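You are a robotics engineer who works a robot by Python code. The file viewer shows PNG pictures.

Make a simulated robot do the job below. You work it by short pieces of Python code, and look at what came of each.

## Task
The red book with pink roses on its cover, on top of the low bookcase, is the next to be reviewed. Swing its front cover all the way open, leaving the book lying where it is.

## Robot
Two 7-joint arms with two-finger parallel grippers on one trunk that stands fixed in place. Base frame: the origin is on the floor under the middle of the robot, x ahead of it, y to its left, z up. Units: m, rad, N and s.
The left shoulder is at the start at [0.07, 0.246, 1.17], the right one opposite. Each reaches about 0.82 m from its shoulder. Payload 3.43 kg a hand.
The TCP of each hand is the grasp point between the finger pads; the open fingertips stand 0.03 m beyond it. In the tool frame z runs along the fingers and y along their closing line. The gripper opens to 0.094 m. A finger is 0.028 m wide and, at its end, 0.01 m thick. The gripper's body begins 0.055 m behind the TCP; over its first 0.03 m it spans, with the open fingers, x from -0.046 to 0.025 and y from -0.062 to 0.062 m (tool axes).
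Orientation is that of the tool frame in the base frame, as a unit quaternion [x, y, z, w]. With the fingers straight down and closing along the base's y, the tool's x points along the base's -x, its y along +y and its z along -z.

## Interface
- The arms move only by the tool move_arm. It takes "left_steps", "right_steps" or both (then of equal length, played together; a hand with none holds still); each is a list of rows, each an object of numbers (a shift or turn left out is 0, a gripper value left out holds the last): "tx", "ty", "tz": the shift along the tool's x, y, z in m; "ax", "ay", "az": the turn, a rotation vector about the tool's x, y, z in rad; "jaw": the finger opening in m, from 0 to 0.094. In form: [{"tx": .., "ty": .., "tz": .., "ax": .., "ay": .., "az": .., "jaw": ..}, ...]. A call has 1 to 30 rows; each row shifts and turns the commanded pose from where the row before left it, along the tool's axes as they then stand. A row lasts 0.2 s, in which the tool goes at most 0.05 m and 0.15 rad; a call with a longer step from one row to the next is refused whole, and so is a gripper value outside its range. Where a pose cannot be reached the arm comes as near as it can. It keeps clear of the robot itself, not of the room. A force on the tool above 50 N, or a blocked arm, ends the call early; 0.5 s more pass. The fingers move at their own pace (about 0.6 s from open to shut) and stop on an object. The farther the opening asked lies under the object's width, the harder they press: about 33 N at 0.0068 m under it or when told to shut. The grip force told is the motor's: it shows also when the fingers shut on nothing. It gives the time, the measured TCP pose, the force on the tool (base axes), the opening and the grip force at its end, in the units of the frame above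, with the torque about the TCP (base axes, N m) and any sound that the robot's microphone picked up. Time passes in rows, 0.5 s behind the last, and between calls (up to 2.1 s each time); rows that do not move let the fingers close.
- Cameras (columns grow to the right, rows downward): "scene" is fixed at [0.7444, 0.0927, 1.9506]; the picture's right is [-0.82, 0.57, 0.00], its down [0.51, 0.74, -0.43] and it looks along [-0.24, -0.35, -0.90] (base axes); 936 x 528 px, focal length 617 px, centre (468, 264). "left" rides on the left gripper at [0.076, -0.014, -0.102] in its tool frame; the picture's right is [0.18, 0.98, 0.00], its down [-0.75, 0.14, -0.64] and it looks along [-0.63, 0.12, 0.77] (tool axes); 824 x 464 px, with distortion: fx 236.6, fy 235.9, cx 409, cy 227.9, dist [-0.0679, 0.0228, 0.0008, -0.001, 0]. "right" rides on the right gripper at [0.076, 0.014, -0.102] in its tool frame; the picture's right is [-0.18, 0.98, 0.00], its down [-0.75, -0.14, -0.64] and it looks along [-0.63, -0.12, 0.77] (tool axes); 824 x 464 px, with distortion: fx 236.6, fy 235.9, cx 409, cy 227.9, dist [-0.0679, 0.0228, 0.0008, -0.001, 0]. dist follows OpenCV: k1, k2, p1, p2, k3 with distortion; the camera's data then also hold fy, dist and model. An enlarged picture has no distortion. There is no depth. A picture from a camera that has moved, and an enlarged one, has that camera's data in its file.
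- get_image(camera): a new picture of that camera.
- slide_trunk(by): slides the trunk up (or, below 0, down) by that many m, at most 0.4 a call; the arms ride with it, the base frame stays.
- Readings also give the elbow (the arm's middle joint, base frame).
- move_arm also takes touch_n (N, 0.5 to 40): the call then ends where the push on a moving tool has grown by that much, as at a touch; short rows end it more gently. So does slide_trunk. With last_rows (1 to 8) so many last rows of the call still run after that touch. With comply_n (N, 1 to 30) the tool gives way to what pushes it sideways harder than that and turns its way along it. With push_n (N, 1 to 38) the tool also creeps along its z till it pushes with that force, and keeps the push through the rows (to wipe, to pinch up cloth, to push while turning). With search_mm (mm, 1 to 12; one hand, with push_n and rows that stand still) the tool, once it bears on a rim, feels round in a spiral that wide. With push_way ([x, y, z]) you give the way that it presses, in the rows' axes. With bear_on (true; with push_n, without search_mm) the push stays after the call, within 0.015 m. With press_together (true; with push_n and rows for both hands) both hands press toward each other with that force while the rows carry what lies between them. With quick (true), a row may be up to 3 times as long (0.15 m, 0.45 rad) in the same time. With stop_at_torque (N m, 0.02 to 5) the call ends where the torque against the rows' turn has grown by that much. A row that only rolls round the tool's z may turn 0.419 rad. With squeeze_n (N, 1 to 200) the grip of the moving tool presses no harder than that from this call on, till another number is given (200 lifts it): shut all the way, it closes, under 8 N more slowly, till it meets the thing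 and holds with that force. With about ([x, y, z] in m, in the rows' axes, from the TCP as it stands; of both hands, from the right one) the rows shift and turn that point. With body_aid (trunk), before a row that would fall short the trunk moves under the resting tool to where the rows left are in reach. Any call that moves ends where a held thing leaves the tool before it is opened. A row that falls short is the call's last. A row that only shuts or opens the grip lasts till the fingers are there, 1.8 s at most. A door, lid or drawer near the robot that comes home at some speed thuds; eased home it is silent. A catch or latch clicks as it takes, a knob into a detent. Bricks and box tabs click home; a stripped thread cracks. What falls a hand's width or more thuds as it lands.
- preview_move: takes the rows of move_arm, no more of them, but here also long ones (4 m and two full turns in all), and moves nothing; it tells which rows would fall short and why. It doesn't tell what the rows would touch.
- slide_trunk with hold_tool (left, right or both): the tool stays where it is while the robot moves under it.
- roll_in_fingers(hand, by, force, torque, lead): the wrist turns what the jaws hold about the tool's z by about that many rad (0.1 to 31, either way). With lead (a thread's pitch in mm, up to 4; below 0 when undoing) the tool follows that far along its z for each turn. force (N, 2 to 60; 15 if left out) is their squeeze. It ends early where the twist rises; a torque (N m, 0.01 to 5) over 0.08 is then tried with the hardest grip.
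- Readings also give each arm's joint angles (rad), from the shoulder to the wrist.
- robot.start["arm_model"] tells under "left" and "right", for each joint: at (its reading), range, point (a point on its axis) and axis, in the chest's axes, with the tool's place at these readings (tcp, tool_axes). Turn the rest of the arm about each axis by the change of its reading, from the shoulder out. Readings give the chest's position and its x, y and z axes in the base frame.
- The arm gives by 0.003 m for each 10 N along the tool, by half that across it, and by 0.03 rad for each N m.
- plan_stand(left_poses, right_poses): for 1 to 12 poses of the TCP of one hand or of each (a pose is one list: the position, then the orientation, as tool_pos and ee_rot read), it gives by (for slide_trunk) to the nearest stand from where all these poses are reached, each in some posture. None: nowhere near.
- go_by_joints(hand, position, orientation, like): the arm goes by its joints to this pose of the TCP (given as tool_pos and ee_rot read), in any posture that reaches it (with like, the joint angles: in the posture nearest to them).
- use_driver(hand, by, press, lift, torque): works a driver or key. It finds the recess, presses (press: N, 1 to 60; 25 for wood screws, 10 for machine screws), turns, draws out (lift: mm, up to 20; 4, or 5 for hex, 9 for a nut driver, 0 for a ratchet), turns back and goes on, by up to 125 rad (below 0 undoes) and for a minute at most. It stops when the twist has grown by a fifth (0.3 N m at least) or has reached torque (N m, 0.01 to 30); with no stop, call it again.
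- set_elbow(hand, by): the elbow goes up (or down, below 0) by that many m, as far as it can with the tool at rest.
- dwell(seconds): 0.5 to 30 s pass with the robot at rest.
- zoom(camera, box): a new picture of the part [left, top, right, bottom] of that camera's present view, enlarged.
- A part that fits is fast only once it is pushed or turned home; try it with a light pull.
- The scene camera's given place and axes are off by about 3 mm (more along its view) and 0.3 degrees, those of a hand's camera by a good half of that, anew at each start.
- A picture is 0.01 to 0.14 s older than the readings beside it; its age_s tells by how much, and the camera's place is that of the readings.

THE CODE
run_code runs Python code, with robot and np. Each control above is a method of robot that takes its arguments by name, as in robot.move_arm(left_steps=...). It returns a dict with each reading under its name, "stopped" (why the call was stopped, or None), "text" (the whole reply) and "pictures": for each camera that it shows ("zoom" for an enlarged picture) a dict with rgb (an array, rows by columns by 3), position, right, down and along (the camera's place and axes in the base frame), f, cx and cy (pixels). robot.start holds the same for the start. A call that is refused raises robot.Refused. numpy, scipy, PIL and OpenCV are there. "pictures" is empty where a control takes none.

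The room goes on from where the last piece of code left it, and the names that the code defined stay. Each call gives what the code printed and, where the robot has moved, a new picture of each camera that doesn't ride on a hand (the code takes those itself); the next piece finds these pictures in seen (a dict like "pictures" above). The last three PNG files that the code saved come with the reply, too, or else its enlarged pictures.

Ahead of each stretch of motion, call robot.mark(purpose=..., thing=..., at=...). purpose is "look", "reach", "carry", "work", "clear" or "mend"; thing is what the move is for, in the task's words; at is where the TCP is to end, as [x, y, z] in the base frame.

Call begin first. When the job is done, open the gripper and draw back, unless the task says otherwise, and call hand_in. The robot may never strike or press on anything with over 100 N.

Request:
begin()

```text
The code runs in /workdir/runs/start0.
time_s: 0.0
left_tool_pos: [0.4884, 0.0984, 1.3336]
left_ee_rot: [0.0, 1.0, -0.001, 0.0]
left_force: [0.1, 0.0, 0.6]
left_torque: [-0.02, -0.01, 0.02]
left_grip_width: 0.094
left_finger_force: 0.1
left_joint angles: [2.754, 0.058, 0.607, 1.072, 0.515, -2.208, 1.285]
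left_elbow: [0.2014, 0.246, 1.428]
right_tool_pos: [0.4452, -0.3321, 1.4211]
right_ee_rot: [0.001, 1.0, 0.0, 0.0]
right_force: [0.5, -0.4, 0.0]
right_torque: [-0.01, -0.01, -0.02]
right_grip_width: 0.0943
right_finger_force: 0.0
right_joint angles: [2.896, 0.367, 0.391, 0.925, 1.358, 2.861, 1.925]
right_elbow: [0.1624, -0.3417, 1.4325]
trunk travel left (down, up): [-0.75, 0.09]
chest position: [-0.0003, -0.0003, 1.1699]
chest axes: [[1.0, -0.0004, -0.0001], [0.0004, 1.0, 0.0001], [0.0001, -0.0001, 1.0]]
at 0 s; pictures: scene
```

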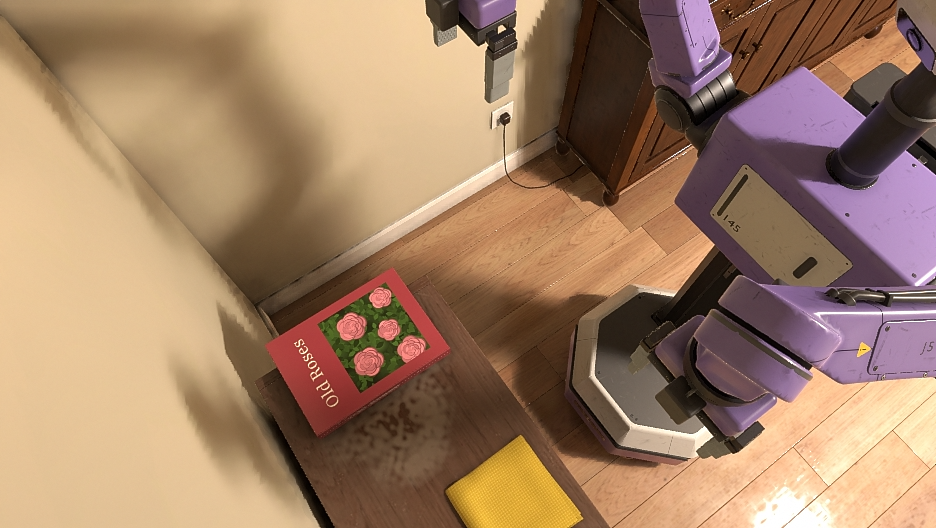

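```python
from PIL import Image
s=robot.start
print(s.keys())
print({k:v for k,v in s['pictures']['scene'].items() if k!='rgb'})
print(s['arm_model'])
z=robot.zoom(camera='scene',box=[240,240,500,460])
print(z['text'])
Z1=z['pictures']['zoom']; print({k:v for k,v in Z1.items() if k!='rgb'}, Z1['rgb'].shape)
Image.fromarray(Z1['rgb']).save('z1.png')
L=robot.get_image(camera='left')['pictures']['left']; R=robot.get_image(camera='right')['pictures']['right']
Image.fromarray(L['rgb']).save('l.png');Image.fromarray(R['rgb']).save('r.png')
print({k:v for k,v in L.items() if k!='rgb'});print({k:v for k,v in R.items() if k!='rgb'})
```

```text
dict_keys(['stopped', 'text', 'time_s', 'left_tool_pos', 'left_ee_rot', 'left_force', 'left_torque', 'left_grip_width', 'left_finger_force', 'left_joint angles', 'left_elbow', 'right_tool_pos', 'right_ee_rot', 'right_force', 'right_torque', 'right_grip_width', 'right_finger_force', 'right_joint angles', 'right_elbow', 'trunk travel left (down, up)', 'chest position', 'chest axes', 'pictures', 'arm_model'])
{'position': array([0.7444, 0.0927, 1.9506]), 'right': array([-0.8218,  0.5698,  0.    ]), 'down': array([ 0.5145,  0.7421, -0.4297]), 'along': array([-0.2448, -0.3531, -0.903 ]), 'f': 616.9, 'cx': 468.0, 'cy': 264.0, 'age_s': 0.104}
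{'left': {'at': [2.75361, 0.0576, 0.60703, 1.07146, 0.514, -2.20871, 1.28439], 'range': [[-1.15192, 2.96706], [-0.40143, 2.56563], [-2.56563, 2.56563], [0.03491, 2.51327], [-2.86234, 2.86234], [-2.86234, 2.86234], [-3.00197, 3.00197]], 'point': [[0.0699, 0.1772, 0.0001], [0.0699, 0.2464, 0.0001], [0.1026, 0.2514, 0.0803], [0.2021, 0.2462, 0.2593], [0.2929, 0.2052, 0.3084], [0.4883, 0.0978, 0.3532], [0.4883, 0.0978, 0.2982]], 'axis': [[0.0, -1.0, 0.0001], [-0.9257, 0.0, 0.3782], [-0.3775, -0.0577, -0.9242], [0.5102, 0.8199, -0.2596], [-0.8592, 0.4724, -0.1967], [-0.8309, -0.2443, 0.4999], [-0.0003, 0.0002, 1.0]], 'slides': [False, False, False, False, False, False, False], 'tcp': [0.4884, 0.0978, 0.1632], 'tool_axes': [[-1.0, 0.0003, -0.0003], [0.0003, 1.0, -0.0002], [0.0003, -0.0002, -1.0]]}, 'right': {'at': [2.89533, 0.36634, 0.39113, 0.92468, 1.35839, 2.8599, 1.92545], 'range': [[-1.15192, 2.96706], [-0.40143, 2.56563], [-2.56563, 2.56563], [0.03491, 2.51327], [-2.86234, 2.86234], [-2.86234, 2.86234], [-3.00197, 3.00197]], 'point': [[0.0699, -0.177, 0.0001], [0.0699, -0.2462, 0.0001], [0.0896, -0.2773, 0.0788], [0.1633, -0.3393, 0.2595], [0.2462, -0.3468, 0.3331], [0.4462, -0.3312, 0.4402], [0.4463, -0.3312, 0.3852]], 'axis': [[0.0, -1.0, 0.0001], [0.9699, 0.0, -0.2436], [0.2274, -0.3582, 0.9055], [-0.2891, 0.8631, 0.414], [0.8794, 0.0686, 0.4711], [0.8128, 0.3002, -0.4993], [0.0011, 0.0001, -1.0]], 'slides': [False, False, False, False, False, False, False], 'tcp': [0.4464, -0.3312, 0.2502], 'tool_axes': [[-1.0, 0.0007, -0.0011], [0.0007, 1.0, 0.0001], [0.0011, 0.0001, -1.0]]}}
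2.40 times; it has an f, cx and cy of its own
{'position': array([0.7444, 0.0927, 1.9506]), 'right': array([-0.8218,  0.5698,  0.    ]), 'down': array([ 0.5145,  0.7421, -0.4297]), 'along': array([-0.2448, -0.3531, -0.903 ]), 'f': 1480.5, 'cx': 703.2, 'cy': 57.6, 'age_s': 0.104} (528, 936, 3)
{'position': array([0.4112, 0.0835, 1.4361]), 'right': array([-0.1824,  0.9832, -0.0013]), 'down': array([0.7532, 0.1405, 0.6426]), 'along': array([ 0.632 ,  0.1161, -0.7662]), 'f': 236.6, 'cx': 409.0, 'cy': 227.9, 'fy': 235.9, 'dist': array([-0.0679,  0.0228,  0.0008, -0.001 ,  0.    ]), 'model': 'radial', 'age_s': 0.098}
{'position': array([ 0.3702, -0.3167,  1.5211]), 'right': array([1.850e-01, 9.827e-01, 5.000e-04]), 'down': array([ 0.7522, -0.142 ,  0.6434]), 'along': array([ 0.6323, -0.1186, -0.7655]), 'f': 236.6, 'cx': 409.0, 'cy': 227.9, 'fy': 235.9, 'dist': array([-0.0679,  0.0228,  0.0008, -0.001 ,  0.    ]), 'model': 'radial', 'age_s': 0.112}
at 0 s; pictures: z1.png, l.png, r.png
```

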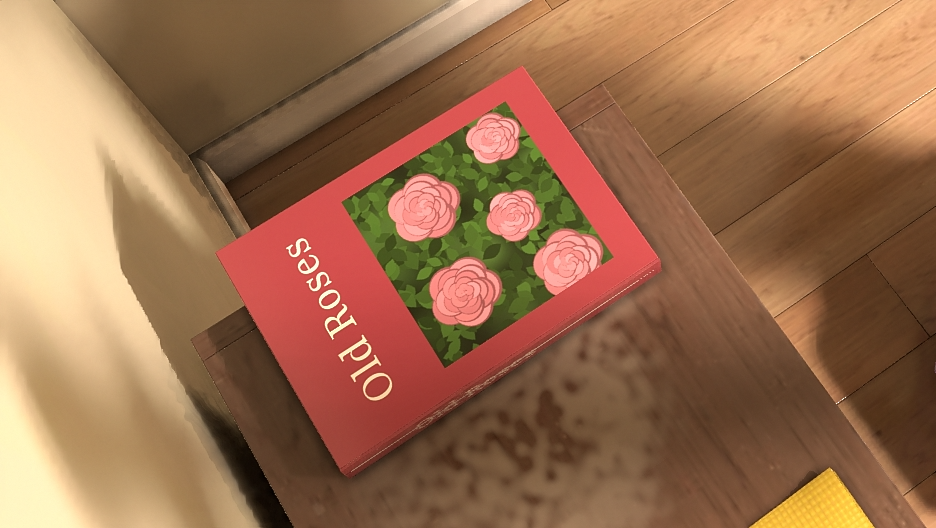

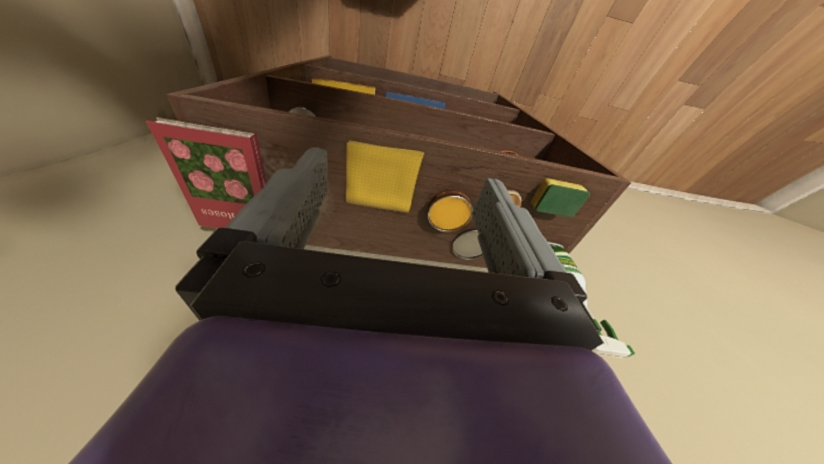

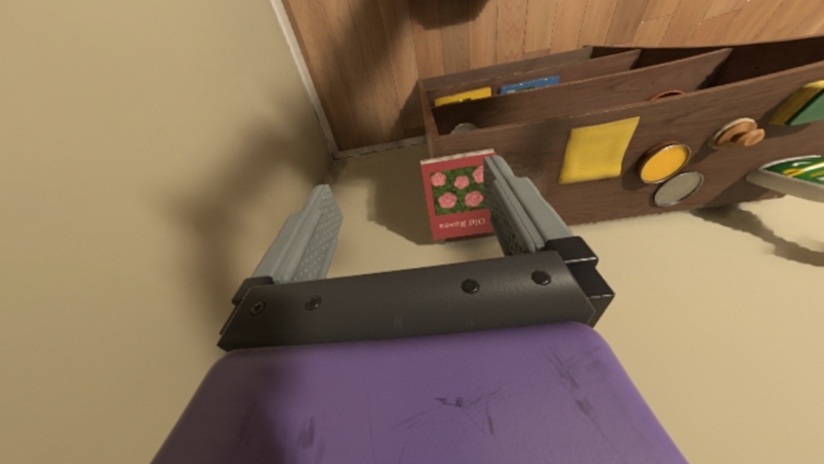

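```python
def zoom(cam,box,name):
    z=robot.zoom(camera=cam,box=box); P=z['pictures']['zoom']
    Image.fromarray(P['rgb']).save(name); print(name,z['text'],{k:v for k,v in P.items() if k!='rgb'},P['rgb'].shape); return P
ZL=zoom('left',[120,100,300,240],'zl.png')
ZR=zoom('right',[390,135,520,250],'zr.png')
ZS=zoom('scene',[380,300,480,390],'zs.png')
```

```text
zl.png 3.13 times; it has an f, cx and cy of its own {'position': array([0.4112, 0.0835, 1.4361]), 'right': array([-0.1824,  0.9832, -0.0013]), 'down': array([0.7532, 0.1405, 0.6426]), 'along': array([ 0.632 ,  0.1161, -0.7662]), 'f': 739.4, 'cx': 1057.7, 'cy': 420.8, 'age_s': 0.098} (460, 824, 3)
zr.png 3.89 times; it has an f, cx and cy of its own {'position': array([ 0.3702, -0.3167,  1.5211]), 'right': array([1.850e-01, 9.827e-01, 5.000e-04]), 'down': array([ 0.7522, -0.142 ,  0.6434]), 'along': array([ 0.6323, -0.1186, -0.7655]), 'f': 921.3, 'cx': 227.4, 'cy': 372.2, 'age_s': 0.112} (460, 824, 3)
zs.png 5.87 times; it has an f, cx and cy of its own {'position': array([0.7444, 0.0927, 1.9506]), 'right': array([-0.8218,  0.5698,  0.    ]), 'down': array([ 0.5145,  0.7421, -0.4297]), 'along': array([-0.2448, -0.3531, -0.903 ]), 'f': 3619.0, 'cx': 690.9, 'cy': -211.2, 'age_s': 0.104} (528, 936, 3)
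at 0 s; pictures: zl.png, zr.png, zs.png
```

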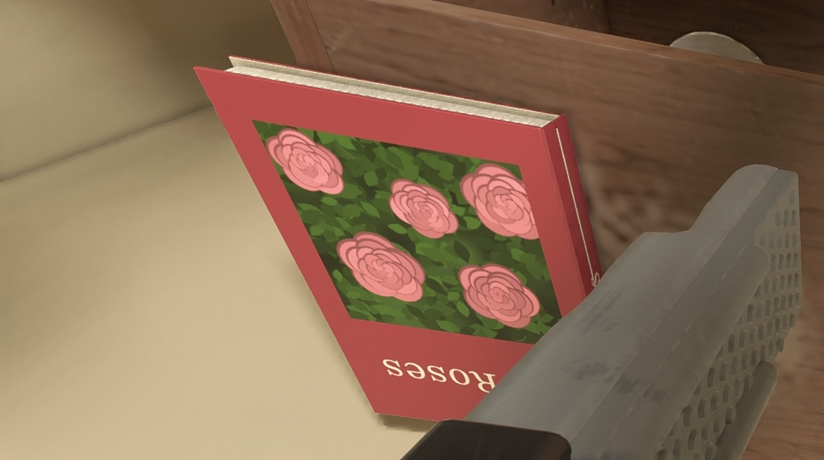

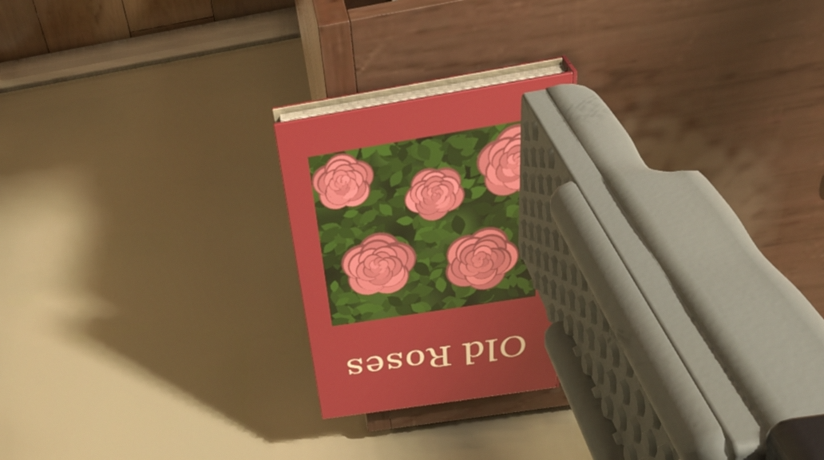

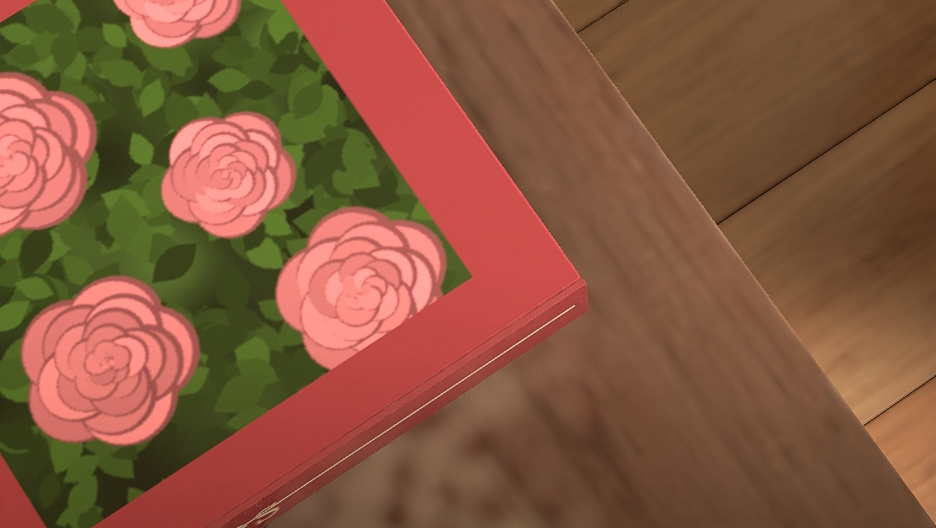

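```python
def ray(P,u,v):
    d=P['along']+P['right']*(u-P['cx'])/P['f']+P['down']*(v-P['cy'])/P.get('fy',P['f'])
    return np.array(P['position']),d/np.linalg.norm(d)
def tri(*obs):
    A=np.zeros((3,3));b=np.zeros(3);rs=[ray(*o) for o in obs]
    for o,d in rs:
        M=np.eye(3)-np.outer(d,d);A+=M;b+=M@o
    p=np.linalg.solve(A,b)
    return p.round(4),[round(float(np.linalg.norm(np.cross(p-o,d))),4) for o,d in rs]
def onz(P,u,v,z):
    o,d=ray(P,u,v);return (o+d*(z-o[2])/d[2]).round(4)
def proj(P,p):
    q=np.array(p)-P['position'];z=q@P['along']
    return np.array([P['cx']+P['f']*(q@P['right'])/z,P['cy']+P.get('fy',P['f'])*(q@P['down'])/z])
print('near fore',tri((Z1,523,66.5),(ZL,193,67),(ZR,274.5,123.5)))
print('far fore',tri((Z1,216,253),(ZL,376,414),(ZR,322.5,418.5)))
print('near spine',tri((Z1,658,257),(ZL,543,127)))
print('pic',tri((Z1,505,102),(ZL,252,121),(ZR,308,157)),tri((Z1,341.5,201),(ZL,351,318),(ZR,332,325)))
print('case far corner',tri((Z1,191,340),(ZR,369,433)))
print('case near corner',onz(Z1,604,85,.9))
A1=zoom('left',[140,112,180,140],'a1.png')
A2=zoom('right',[412,148,452,175],'a2.png')
A3=zoom('left',[230,120,280,150],'a3.png')
```

```text
near fore (array([ 0.5984, -0.3332,  1.0292]), [0.0019, 0.0033, 0.0017])
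far fore (array([ 0.8329, -0.3339,  1.0281]), [0.0017, 0.0025, 0.001])
near spine (array([ 0.5985, -0.1698,  1.0208]), [0.0007, 0.0007])
pic (array([ 0.6227, -0.3173,  1.0292]), [0.0017, 0.0031, 0.0016]) (array([ 0.7485, -0.3178,  1.0285]), [0.0016, 0.0026, 0.0015])
case far corner (array([ 0.8767, -0.2999,  1.0053]), [0.0004, 0.0004])
case near corner [ 0.5366 -0.3427  0.9   ]
a1.png 10.73 times; it has an f, cx and cy of its own {'position': array([0.4112, 0.0835, 1.4361]), 'right': array([-0.1824,  0.9832, -0.0013]), 'down': array([0.7532, 0.1405, 0.6426]), 'along': array([ 0.632 ,  0.1161, -0.7662]), 'f': 2538.7, 'cx': 3214.1, 'cy': 1384.7, 'age_s': 0.098} (460, 824, 3)
a2.png 10.73 times; it has an f, cx and cy of its own {'position': array([ 0.3702, -0.3167,  1.5211]), 'right': array([1.850e-01, 9.827e-01, 5.000e-04]), 'down': array([ 0.7522, -0.142 ,  0.6434]), 'along': array([ 0.6323, -0.1186, -0.7655]), 'f': 2538.7, 'cx': 162.8, 'cy': 949.7, 'age_s': 0.112} (460, 824, 3)
a3.png 10.73 times; it has an f, cx and cy of its own {'position': array([0.4112, 0.0835, 1.4361]), 'right': array([-0.1824,  0.9832, -0.0013]), 'down': array([0.7532, 0.1405, 0.6426]), 'along': array([ 0.632 ,  0.1161, -0.7662]), 'f': 2538.7, 'cx': 2119.9, 'cy': 1265.3, 'age_s': 0.098} (460, 824, 3)
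at 0 s; pictures: a1.png, a2.png, a3.png
```

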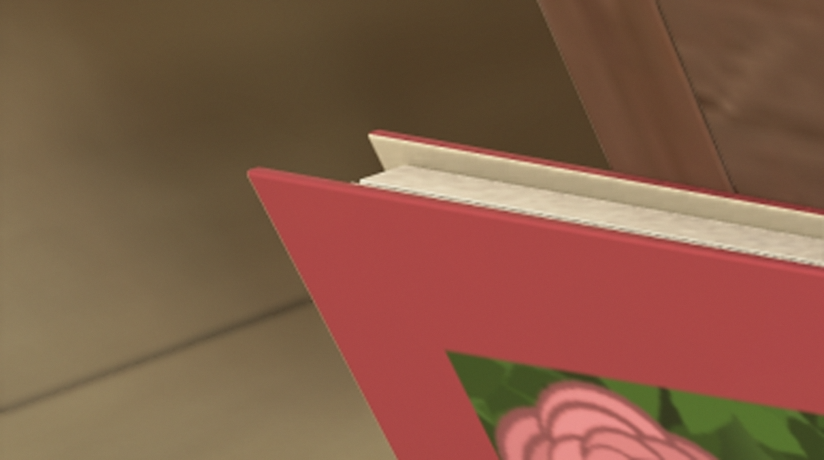

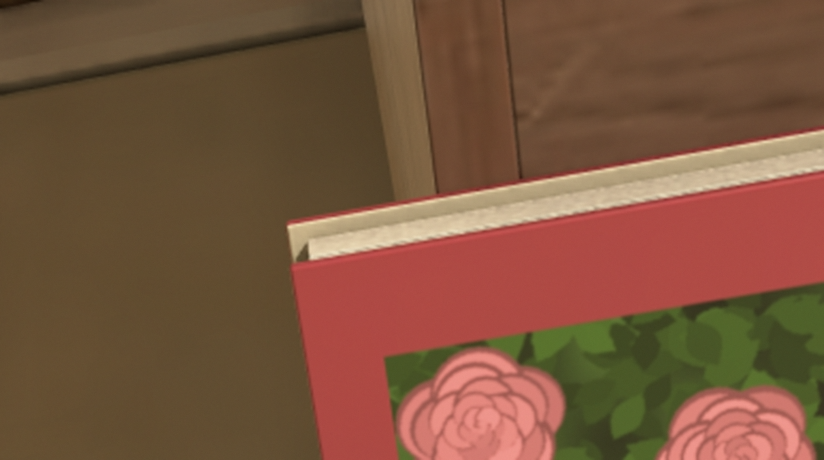

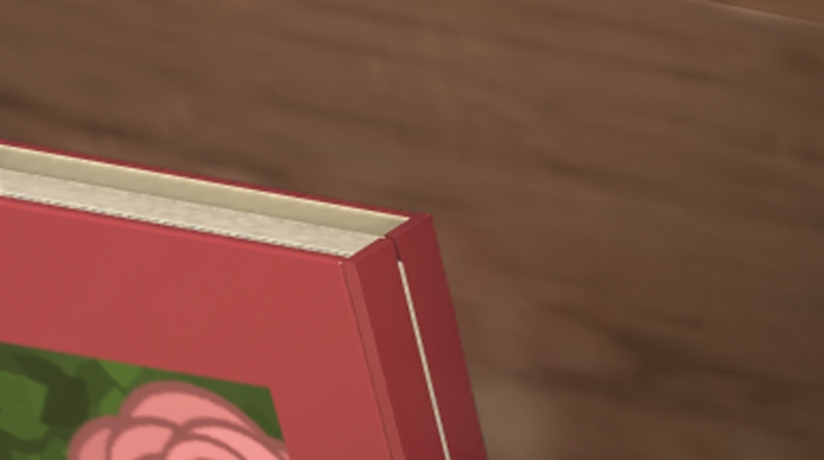

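```python
S0=robot.start['pictures']['scene']
for n,uv in dict(cloth1=(521,435),cloth2=(445,491),cloth3=(582,518),front=(607,527)).items(): print(n,onz(S0,*uv,1.005))
print('case near corner',onz(Z1,604,85,1.005))
for n,uv in dict(nf=(523,66.5),ff=(216,253),ns=(658,257),fs=(343,472)).items(): print(n,onz(Z1,*uv,1.027))
print('back cover corner',tri((A1,369,135),(A2,288,225)),'front',tri((A1,248,174),(A2,291,268)),'pages bottom',tri((A1,405,166),(A2,309,240)))
B1=zoom('scene',[410,0,550,110],'b1.png')
B2=zoom('scene',[620,310,790,470],'b2.png')
B3=zoom('right',[200,130,640,360],'b3.png')
```

```text
cloth1 [0.5845 0.0016 1.005 ]
cloth2 [0.7223 0.0025 1.005 ]
cloth3 [0.5826 0.1433 1.005 ]
front [0.561  0.1725 1.005 ]
case near corner [ 0.5573 -0.2992  1.005 ]
nf [ 0.5999 -0.3336  1.027 ]
ff [ 0.8344 -0.3333  1.027 ]
ns [ 0.5998 -0.1674  1.027 ]
fs [ 0.8339 -0.1636  1.027 ]
back cover corner (array([ 0.597 , -0.3325,  1.0108]), [0.0024, 0.0024]) front (array([ 0.5971, -0.3327,  1.0316]), [0.0022, 0.0022]) pages bottom (array([ 0.6007, -0.3287,  1.0115]), [0.0025, 0.0025])
b1.png 4.80 times; it has an f, cx and cy of its own {'position': array([0.7444, 0.0927, 1.9506]), 'right': array([-0.8218,  0.5698,  0.    ]), 'down': array([ 0.5145,  0.7421, -0.4297]), 'along': array([-0.2448, -0.3531, -0.903 ]), 'f': 2961.0, 'cx': 410.4, 'cy': 1267.2, 'age_s': 0.104} (528, 936, 3)
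b2.png 3.30 times; it has an f, cx and cy of its own {'position': array([0.7444, 0.0927, 1.9506]), 'right': array([-0.8218,  0.5698,  0.    ]), 'down': array([ 0.5145,  0.7421, -0.4297]), 'along': array([-0.2448, -0.3531, -0.903 ]), 'f': 2035.7, 'cx': -314.1, 'cy': -151.8, 'age_s': 0.104} (528, 936, 3)
b3.png 1.78 times; it has an f, cx and cy of its own {'position': array([ 0.3702, -0.3167,  1.5211]), 'right': array([1.850e-01, 9.827e-01, 5.000e-04]), 'down': array([ 0.7522, -0.142 ,  0.6434]), 'along': array([ 0.6323, -0.1186, -0.7655]), 'f': 421.3, 'cx': 389.4, 'cy': 198.2, 'age_s': 0.112} (460, 824, 3)
at 0 s; pictures: b1.png, b2.png, b3.png
```

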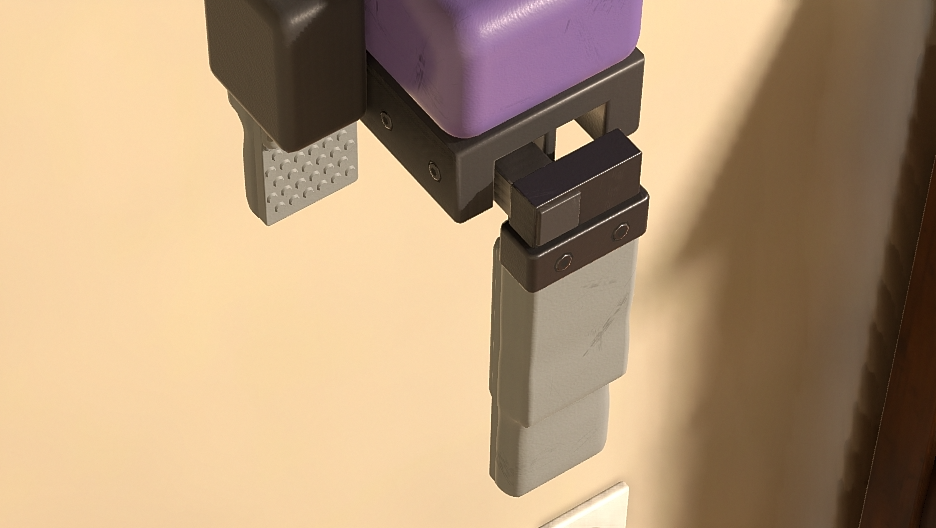

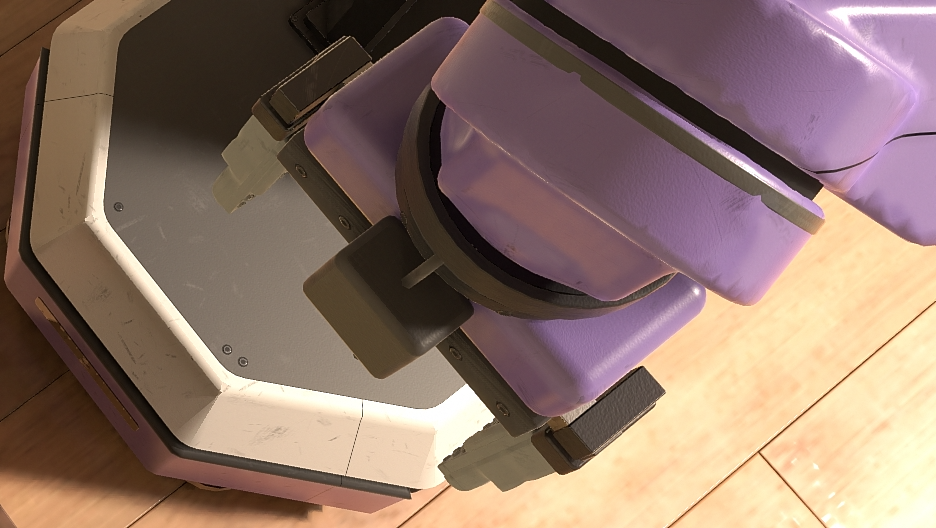

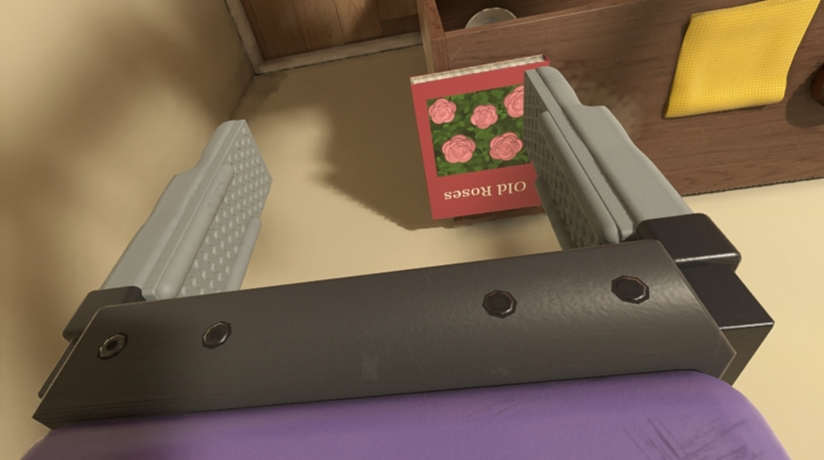

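```python
from scipy.spatial.transform import Rotation as Ro, Slerp
from scipy.optimize import least_squares
M=robot.start['arm_model']['right']; CH=np.array(robot.start['chest position'])
def fk(q,full=False):
    Rm=np.eye(3);t=np.zeros(3);pts=[]
    for i in range(7):
        a=np.array(M['axis'][i]);a/=np.linalg.norm(a);p=np.array(M['point'][i])
        pts.append(Rm@p+t+CH)
        Ri=Ro.from_rotvec(a*(q[i]-M['at'][i])).as_matrix()
        t=Rm@(p-Ri@p)+t;Rm=Rm@Ri
    P=Rm@np.array(M['tcp'])+t+CH;RR=Rm@np.array(M['tool_axes']).T
    return (P,RR,pts) if full else (P,RR)
lo,hi=np.array(M['range']).T
def ik(p,Rm,q0,w=0.01,bounded=True):
    def f(q):
        P,RR=fk(q);return np.r_[(P-p)*3,Ro.from_matrix(RR@Rm.T).as_rotvec(),w*(q-q0)]
    r=least_squares(f,np.clip(q0,lo+1e-3,hi-1e-3) if bounded else q0,bounds=(lo,hi) if bounded else (-np.inf,np.inf));return r.x,np.linalg.norm(r.fun[:6])
def Rtool(th,pitch=12,yaw=0):
    R0=np.array([[0,-1,0],[0,0,-1],[1,0,0]]).T
    return (Ro.from_euler('z',yaw,degrees=True)*Ro.from_euler('y',pitch,degrees=True)*Ro.from_euler('x',-th,degrees=True)).as_matrix()@R0
def rows(p,Rm,poses):
    out=[]
    for ps in poses:
        t=Rm.T@(np.array(ps[0])-p);a=Ro.from_matrix(Rm.T@ps[1]).as_rotvec()
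        r=dict(zip(['tx','ty','tz','ax','ay','az'],map(float,np.r_[t,a])))
        if len(ps)>2 and ps[2] is not None:r['jaw']=float(ps[2])
        out.append(r);p=np.array(ps[0]);Rm=ps[1]
    return out
def pose(r,h='right'): return np.array(r[h+'_tool_pos']),Ro.from_quat(r[h+'_ee_rot']).as_matrix()
def interp(p0,R0,p1,R1,ss):
    sl=Slerp([0,1],Ro.from_matrix([R0,R1]));return [(p0+(np.array(p1)-p0)*s,sl(min(max(s,0),1)).as_matrix()) for s in ss]
p0,R0=pose(robot.start)
pre=np.array([0.535,-0.312,1.042])
path=interp(p0,R0,pre,Rtool(0),np.linspace(0,1,11)[1:])
for th in range(0,181,15):
    a=np.radians(th);path.append((np.array([0.585,-0.165-0.143*np.cos(a),1.03+0.143*np.sin(a)]),Rtool(th)))
q=np.array(M['at'])
for p,Rm in path:
    q,e=ik(p,Rm,q);print(p.round(3),q.round(2),round(e,4),fk(q,True)[2][3].round(2))
pv=robot.preview_move(right_steps=rows(p0,R0,path));print(pv)
```

```text
[ 0.454 -0.33   1.383] [2.91 0.58 0.66 1.23 1.36 2.49 2.31] 0.0003 [ 0.15 -0.39  1.41]
[ 0.463 -0.328  1.345] [2.91 0.73 0.76 1.48 1.32 2.26 2.49] 0.0001 [ 0.14 -0.42  1.39]
[ 0.472 -0.326  1.307] [2.91 0.85 0.8  1.7  1.24 2.07 2.6 ] 0.0001 [ 0.14 -0.45  1.37]
[ 0.481 -0.324  1.269] [2.89 0.97 0.8  1.91 1.13 1.9  2.67] 0.0001 [ 0.13 -0.47  1.34]
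[ 0.49  -0.322  1.232] [2.87 1.07 0.77 2.09 0.98 1.75 2.73] 0.0001 [ 0.13 -0.49  1.32]
[ 0.499 -0.32   1.194] [2.85 1.17 0.7  2.23 0.78 1.61 2.78] 0.0001 [ 0.13 -0.51  1.29]
[ 0.508 -0.318  1.156] [2.8  1.28 0.6  2.35 0.53 1.47 2.81] 0.0001 [ 0.13 -0.52  1.26]
[ 0.517 -0.316  1.118] [2.72 1.38 0.5  2.41 0.24 1.32 2.84] 0.0001 [ 0.12 -0.53  1.22]
[ 0.526 -0.314  1.08 ] [ 2.6   1.46  0.41  2.41 -0.06  1.14  2.91] 0.0001 [ 0.12 -0.53  1.19]
[ 0.535 -0.312  1.042] [ 1.85  1.52  0.98  2.34 -0.39  0.96  3.  ] 0.0046 [ 0.11 -0.53  1.16]
[ 0.585 -0.308  1.03 ] [ 1.36  1.37  1.48  2.16 -0.37  0.93  3.  ] 0.001 [ 0.15 -0.52  1.15]
[ 0.585 -0.303  1.067] [ 1.46  1.38  1.49  2.19 -0.23  0.95  2.63] 0.0001 [ 0.15 -0.53  1.16]
[ 0.585 -0.289  1.102] [ 1.56  1.36  1.49  2.22 -0.11  1.01  2.26] 0.0001 [ 0.16 -0.52  1.17]
[ 0.585 -0.266  1.131] [ 1.66  1.3   1.48  2.23 -0.04  1.11  1.93] 0.0001 [ 0.18 -0.52  1.18]
[ 0.585 -0.237  1.154] [ 1.75  1.2   1.45  2.23 -0.01  1.22  1.63] 0.0001 [ 0.2  -0.51  1.19]
[ 0.585 -0.202  1.168] [ 1.84  1.09  1.41  2.21 -0.    1.32  1.37] 0.0001 [ 0.23 -0.49  1.21]
[ 0.585 -0.165  1.173] [ 1.92  0.96  1.34  2.19 -0.01  1.42  1.15] 0.0001 [ 0.25 -0.47  1.23]
[ 0.585 -0.128  1.168] [ 1.98  0.81  1.27  2.15 -0.02  1.49  0.96] 0.0 [ 0.27 -0.44  1.25]
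[ 0.585 -0.094  1.154] [ 2.02  0.67  1.19  2.1  -0.03  1.54  0.8 ] 0.0 [ 0.29 -0.4   1.27]
[ 0.585 -0.064  1.131] [ 2.05  0.52  1.11  2.05 -0.04  1.57  0.65] 0.0 [ 0.31 -0.37  1.28]
[ 0.585 -0.041  1.102] [ 2.06  0.39  1.02  2.   -0.05  1.58  0.5 ] 0.0 [ 0.32 -0.33  1.29]
[ 0.585 -0.027  1.067] [ 2.06  0.27  0.93  1.95 -0.05  1.59  0.37] 0.0 [ 0.33 -0.3   1.29]
[ 0.585 -0.022  1.03 ] [ 2.05  0.16  0.82  1.91 -0.06  1.58  0.24] 0.0 [ 0.34 -0.27  1.29]
{'stopped': None, 'text': 'every row is in reach', 'every row is in reach': '', 'pictures': {}}
at 0 s; pictures: scene
```

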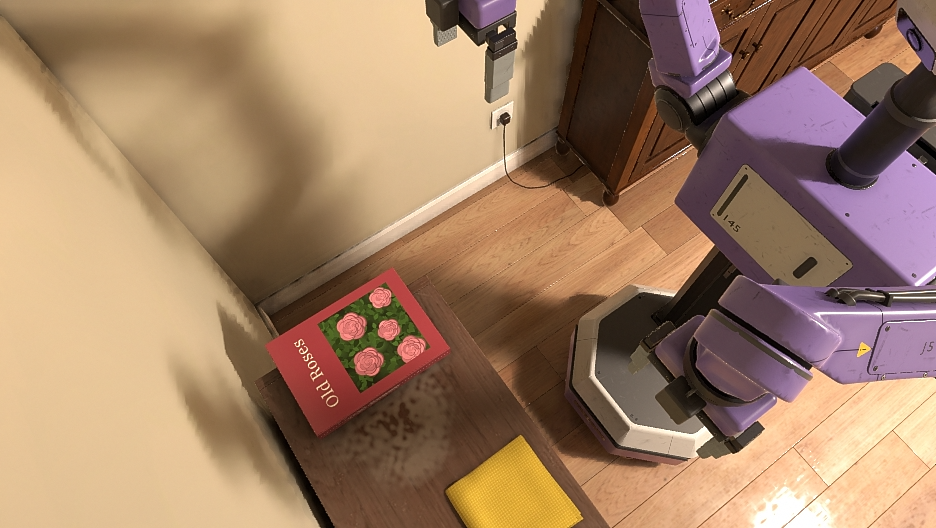

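```python
def ease(n): 
    t=np.linspace(0,1,n+1)[1:];return t*t*(3-2*t)
def show(r):
    print(r['stopped'],'|',{k:r[k] for k in r if k.startswith('right') or k in('time_s','chest position') or 'sound' in k or 'heard' in k})
pre=np.array([0.546,-0.311,1.040])
ss=ease(21)
path=[(p,Rm,max(0.012,0.094-0.082*s*1.3)) for (p,Rm),s in zip(interp(p0,R0,pre,Rtool(0),ss),ss)]
rw=rows(p0,R0,path)
print(max(np.linalg.norm([x['ax'],x['ay'],x['az']]) for x in rw))
pv=robot.preview_move(right_steps=rw);print(pv['text'])
if 'every row is in reach' in pv['text']:
    robot.mark(purpose='reach',thing='front cover of the red book',at=pre.tolist())
    r=robot.move_arm(right_steps=rw);print(r['text'])
    C0=robot.get_image(camera='right')['pictures']['right'];Image.fromarray(C0['rgb']).save('c0.png')
    C1=zoom('right',[330,110,520,250],'c1.png')
```

```text
0.14127291445500875
every row is in reach
time_s: 5.0
left_tool_pos: [0.4886, 0.0982, 1.3335]
left_ee_rot: [0.0, 1.0, -0.001, 0.0]
left_force: [0.6, 0.0, -0.4]
left_torque: [0.02, -0.02, 0.0]
left_grip_width: 0.094
left_finger_force: 0.1
left_joint angles: [2.752, 0.052, 0.604, 1.061, 0.524, -2.218, 1.286]
left_elbow: [0.2019, 0.2462, 1.4294]
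right_tool_pos: [0.5476, -0.3106, 1.0386]
right_ee_rot: [0.549, -0.548, 0.446, -0.446]
right_force: [0.3, -0.2, -0.5]
right_torque: [0.0, -0.03, -0.01]
right_grip_width: 0.0123
right_finger_force: 0.1
right_joint angles: [1.649, 1.482, 1.183, 2.299, -0.389, 0.951, 3.016]
right_elbow: [0.1246, -0.5339, 1.1624]
right joints allow a turn about the tool's z of: [0.0, -6.109]
trunk travel left (down, up): [-0.75, 0.09]
chest position: [-0.0001, 0.0001, 1.1677]
chest axes: [[1.0, 0.0, -0.0001], [0.0, 1.0, 0.0001], [0.0001, -0.0001, 1.0]]
c1.png 3.18 times; it has an f, cx and cy of its own {'position': array([ 0.4463, -0.3861,  1.0456]), 'right': array([-0.2037,  0.1843, -0.9615]), 'down': array([-0.6007,  0.7521,  0.2714]), 'along': array([ 0.7731,  0.6328, -0.0425]), 'f': 752.9, 'cx': 358.1, 'cy': 388.2, 'age_s': 0.09} (460, 824, 3)
at 5 s; pictures: scene, c0.png, c1.png
```

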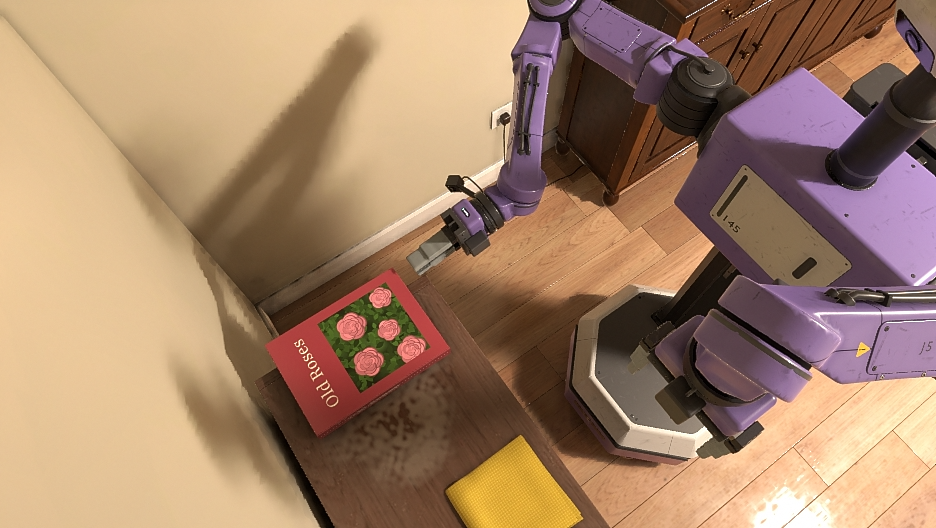

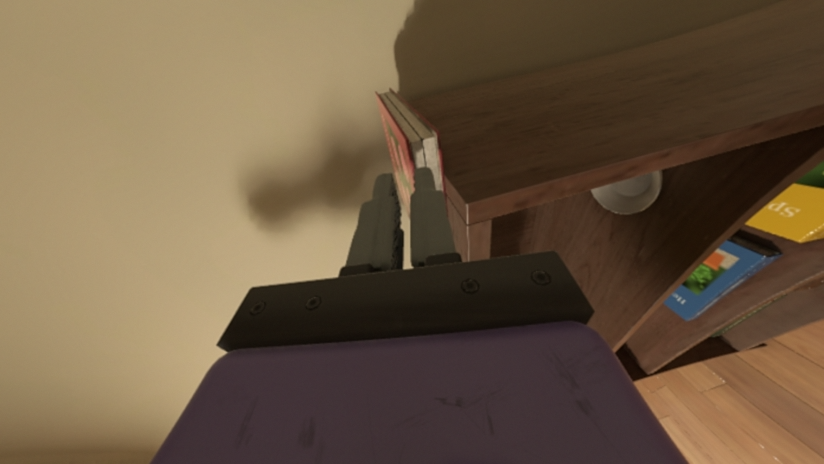

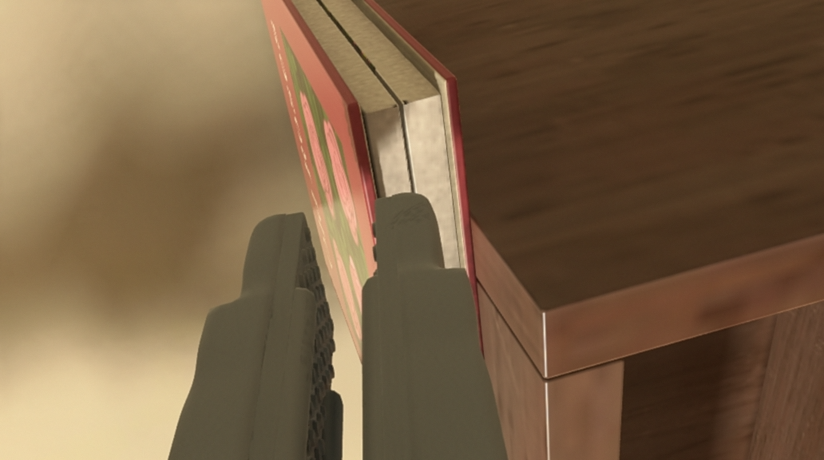

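```python
C2=zoom('right',[385,120,465,185],'c2.png')
S2=zoom('scene',[370,235,460,310],'s2.png')
C3=zoom('right',[360,80,440,145],'c3.png')
```

```text
c2.png 6.85 times; it has an f, cx and cy of its own {'position': array([ 0.4463, -0.3861,  1.0456]), 'right': array([-0.2037,  0.1843, -0.9615]), 'down': array([-0.6007,  0.7521,  0.2714]), 'along': array([ 0.7731,  0.6328, -0.0425]), 'f': 1620.5, 'cx': 299.4, 'cy': 755.0, 'age_s': 0.09} (460, 824, 3)
s2.png 7.04 times; it has an f, cx and cy of its own {'position': array([0.7444, 0.0927, 1.9506]), 'right': array([-0.8218,  0.5698,  0.    ]), 'down': array([ 0.5145,  0.7421, -0.4297]), 'along': array([-0.2448, -0.3531, -0.903 ]), 'f': 4342.8, 'cx': 841.1, 'cy': 204.2, 'age_s': 0.082} (528, 936, 3)
c3.png 6.71 times; it has an f, cx and cy of its own {'position': array([ 0.4463, -0.3861,  1.0456]), 'right': array([-0.2037,  0.1843, -0.9615]), 'down': array([-0.6007,  0.7521,  0.2714]), 'along': array([ 0.7731,  0.6328, -0.0425]), 'f': 1586.7, 'cx': 473.4, 'cy': 1022.7, 'age_s': 0.09} (460, 824, 3)
at 5 s; pictures: c2.png, s2.png, c3.png
```

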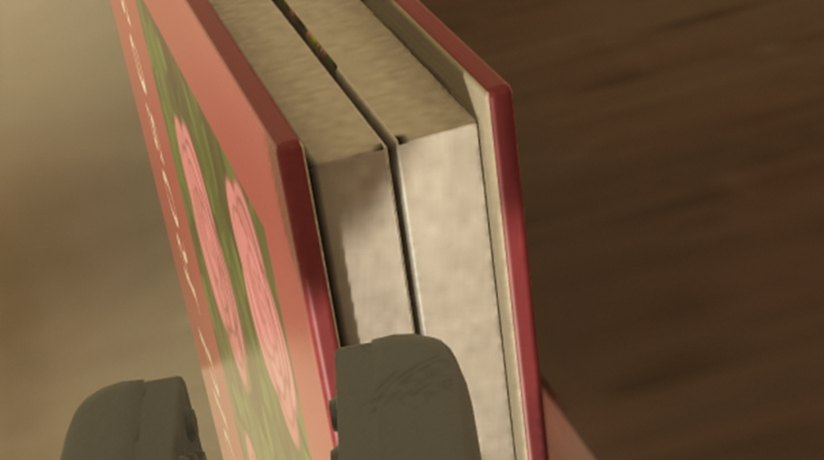

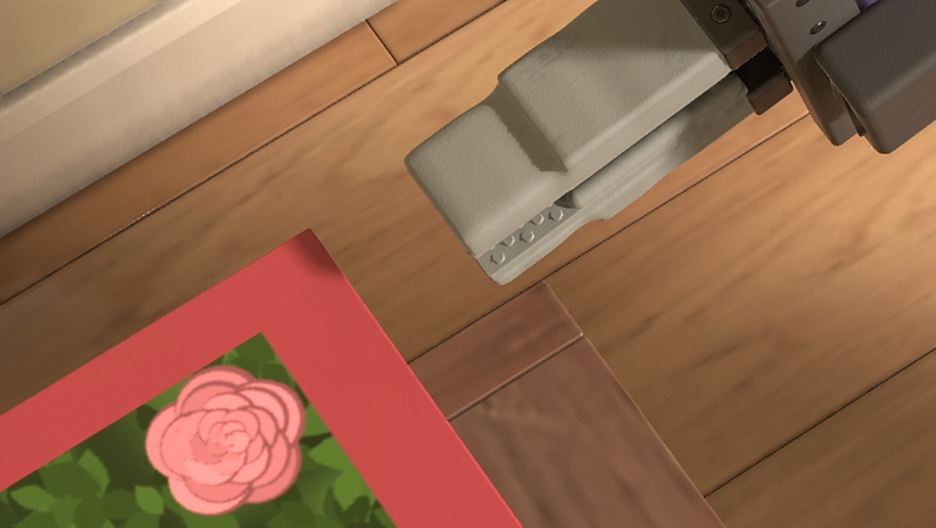

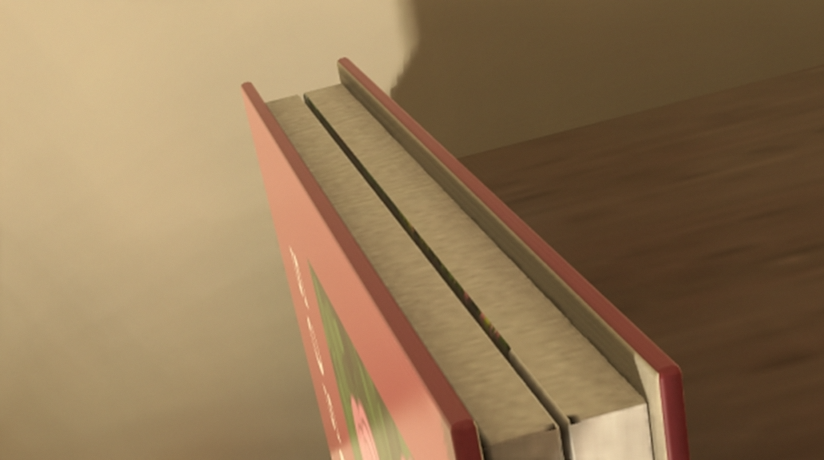

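```python
pm,Rm_=pose(r)
for x in(0.014,0.012):
  for y in(0.00615,-0.00615):
    w=pm+Rm_@np.array([x,y,0.03]);print(x,y,w.round(4),proj(C2,w).round(),proj(S2,w).round())
for y in(0.00615,-0.00615):
    w=pm+Rm_@np.array([-0.014,y,0.03]);print(w.round(4),proj(S2,w).round())
print('cover top corner',tri((C2,277,143),(S2,310,228)),tri((C2,277,143),(A2,291,268)),tri((C2,277,143),(A1,248,174)))
print('back top corner',tri((C2,490,93),(A2,288,225)),tri((C2,490,93),(A1,369,135)))
print('pages bottom corner',tri((C2,476,123),(A2,309,240)),tri((C2,476,123),(A1,405,166)))
print('far cover corner',tri((C3,241,84),(Z1,216,253)),tri((C3,241,84),(ZR,322.5,418.5)))
print('case corner',tri((C1,544,311),(S2,545,281)))
def onx(P,u,v,x,i=0):
    o,d=ray(P,u,v);return (o+d*(x-o[i])/d[i]).round(4)
for uv in[(277,143),(301,138),(490,93),(512,90)]:print(onx(C2,*uv,0.598))
for uv in[(313,165),(387,148),(398,145),(476,123)]:print(onx(C2,*uv,0.602))
print('spine',[onx(A3,*uv,0.598) for uv in[(342,262),(354,263),(386,236),(397,241),(411,217),(431,213)]],onx(A1,248,174,.598),onx(A1,373,130,.598))
```

```text
0.014 0.00615 [ 0.5757 -0.3246  1.0265] [338. 330.] [420. 207.]
0.014 -0.00615 [ 0.5782 -0.3246  1.0385] [199. 355.] [407. 190.]
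0.012 0.00615 [ 0.5757 -0.3226  1.0265] [342. 351.] [425. 213.]
0.012 -0.00615 [ 0.5782 -0.3226  1.0385] [204. 375.] [411. 197.]
[ 0.5757 -0.2966  1.0264] [485. 296.]
[ 0.5782 -0.2966  1.0385] [472. 280.]
cover top corner (array([ 0.5996, -0.3341,  1.0258]), [0.0009, 0.0009]) (array([ 0.6024, -0.3326,  1.0252]), [0.0004, 0.0004]) (array([ 0.5961, -0.3352,  1.0268]), [0.0011, 0.0011])
back top corner (array([ 0.6024, -0.3323,  1.004 ]), [0.0006, 0.0006]) (array([ 0.5956, -0.3346,  1.0064]), [0.0009, 0.0009])
pages bottom corner (array([ 0.6063, -0.3283,  1.0047]), [0.0006, 0.0006]) (array([ 0.5994, -0.3309,  1.007 ]), [0.0009, 0.0009])
far cover corner (array([ 0.8344, -0.3331,  1.0252]), [0.001, 0.001]) (array([ 0.8366, -0.3325,  1.0247]), [0.0006, 0.0006])
case corner (array([ 0.5571, -0.3016,  1.0023]), [0.0003, 0.0003])
[ 0.598  -0.3337  1.0257]
[ 0.598  -0.3336  1.0234]
[ 0.598  -0.3331  1.005 ]
[ 0.598  -0.3329  1.0028]
[ 0.602  -0.3294  1.0221]
[ 0.602  -0.3292  1.0147]
[ 0.602  -0.3292  1.0135]
[ 0.602  -0.3293  1.0056]
spine [array([ 0.598 , -0.1704,  1.0241]), array([ 0.598 , -0.1688,  1.0236]), array([ 0.598 , -0.17  ,  1.0114]), array([ 0.598 , -0.1678,  1.0126]), array([ 0.598 , -0.1706,  1.0022]), array([ 0.598 , -0.169 ,  0.9992])] [ 0.598  -0.3392  1.0243] [ 0.598  -0.3408  1.0002]
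at 5 s; pictures: none, as the robot has not moved
```

```python
S3=zoom('scene',[400,255,440,285],'s3.png')
for uv in[(479,260),(490,277)]:print('lower tip',onz(S2,*uv,1.0262))
for uv in[(405,161),(471,250)]:print('upper tip',onz(S2,*uv,1.044))
for uv in[(310,228),(409,363),(522,527)]:print('book',onz(S2,*uv,1.0257))
for n,uv in dict(nf=(523,66.5),ff=(216,253),ns=(658,257),fs=(343,472)).items(): print(n,onz(Z1,*uv,1.0257))
print(onz(ZS,580,279,1.0257),onz(ZS,586,283,1.0245),onz(ZS,587,310,1.003))
S4=zoom('scene',[295,410,345,445],'s4.png')
S5=zoom('scene',[425,330,465,360],'s5.png')
```

```text
s3.png 16.00 times; it has an f, cx and cy of its own {'position': array([0.7444, 0.0927, 1.9506]), 'right': array([-0.8218,  0.5698,  0.    ]), 'down': array([ 0.5145,  0.7421, -0.4297]), 'along': array([-0.2448, -0.3531, -0.903 ]), 'f': 9869.9, 'cx': 1236.0, 'cy': 168.0, 'age_s': 0.082} (528, 936, 3)
lower tip [ 0.5718 -0.3052  1.0262]
lower tip [ 0.572  -0.3001  1.0262]
upper tip [ 0.5755 -0.3287  1.044 ]
upper tip [ 0.5752 -0.3007  1.044 ]
book [ 0.5999 -0.3351  1.0257]
book [ 0.5992 -0.2925  1.0257]
book [ 0.5998 -0.2435  1.0257]
nf [ 0.5997 -0.3342  1.0257]
ff [ 0.8345 -0.3339  1.0257]
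ns [ 0.5996 -0.1677  1.0257]
fs [ 0.834  -0.164   1.0257]
[ 0.6001 -0.1671  1.0257] [ 0.5993 -0.1657  1.0245] [ 0.5999 -0.1652  1.003 ]
s4.png 15.08 times; it has an f, cx and cy of its own {'position': array([0.7444, 0.0927, 1.9506]), 'right': array([-0.8218,  0.5698,  0.    ]), 'down': array([ 0.5145,  0.7421, -0.4297]), 'along': array([-0.2448, -0.3531, -0.903 ]), 'f': 9305.9, 'cx': 2700.7, 'cy': -2202.5, 'age_s': 0.082} (528, 936, 3)
s5.png 16.00 times; it has an f, cx and cy of its own {'position': array([0.7444, 0.0927, 1.9506]), 'right': array([-0.8218,  0.5698,  0.    ]), 'down': array([ 0.5145,  0.7421, -0.4297]), 'along': array([-0.2448, -0.3531, -0.903 ]), 'f': 9869.9, 'cx': 836.0, 'cy': -1032.0, 'age_s': 0.082} (528, 936, 3)
at 5 s; pictures: s3.png, s4.png, s5.png
```

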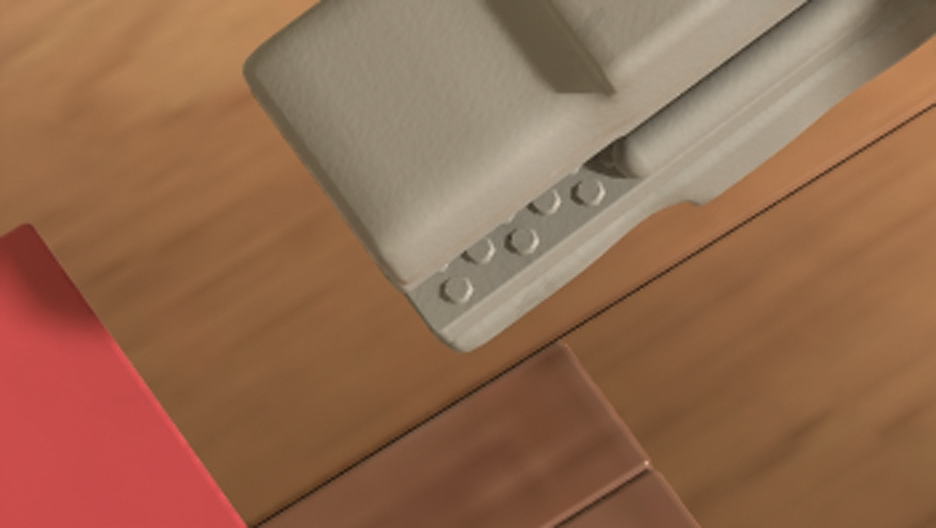

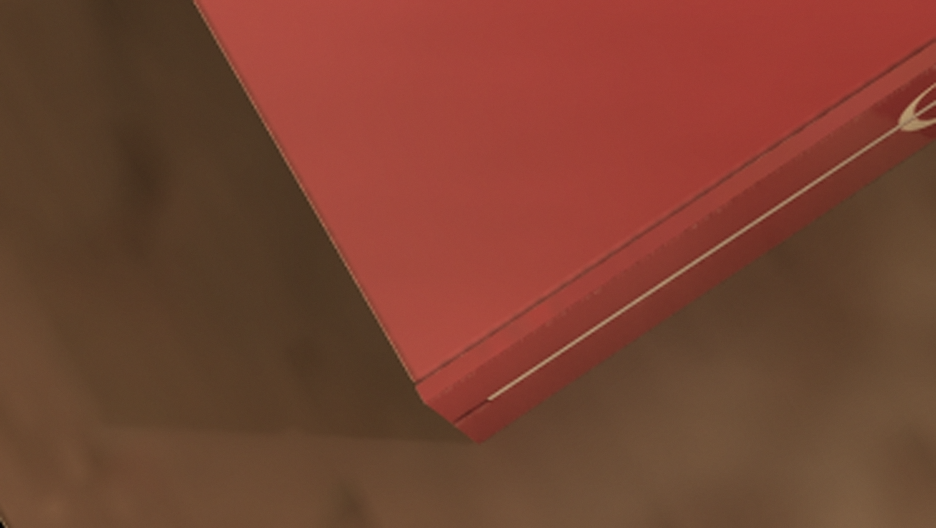

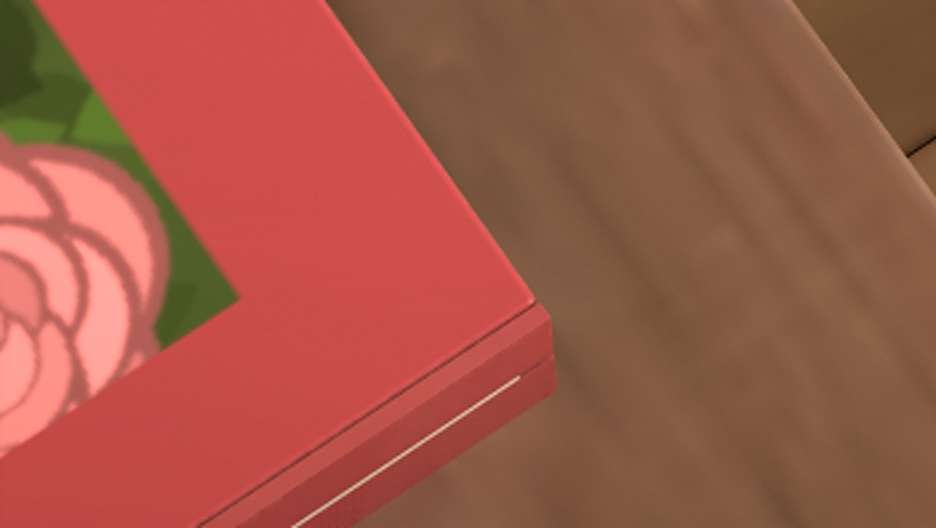

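```python
cmd=(pre.copy(),Rtool(0))
tip0=pre+0.03*cmd[1][:,2]; tip1=np.array([0.603,-0.317,1.026])
path=[]
for s in ease(8):
    u=min(1,s/0.7);u=u*(2-u)
    Rm=Rtool(0,pitch=12*(1-u))
    tip=np.array([tip0[0]+(tip1[0]-tip0[0])*s,*(tip0[1:]+(tip1[1:]-tip0[1:])*u)])
    path.append((tip-0.03*Rm[:,2],Rm))
rw=rows(*cmd,path)
pv=robot.preview_move(right_steps=rw);print(pv['text'])
if 'every row is in reach' in pv['text']:
    robot.mark(purpose='reach',thing='front cover of the red book',at=path[-1][0].tolist())
    r=robot.move_arm(right_steps=rw);cmd=path[-1][:2];print(cmd[0]);show(r)
    D1=zoom('right',[375,140,465,215],'d1.png')
    D2=zoom('scene',[375,255,435,300],'d2.png')
```

```text
right hand would fall short: row 4 (row 4: joint 3, 7 at its end (1 is at the shoulder); short by 0.006 m and 0.052 rad; another posture of the arm reaches the last pose; with body_aid the robot looks for a place from which the rows are in reach)
at 5 s; pictures: scene
```

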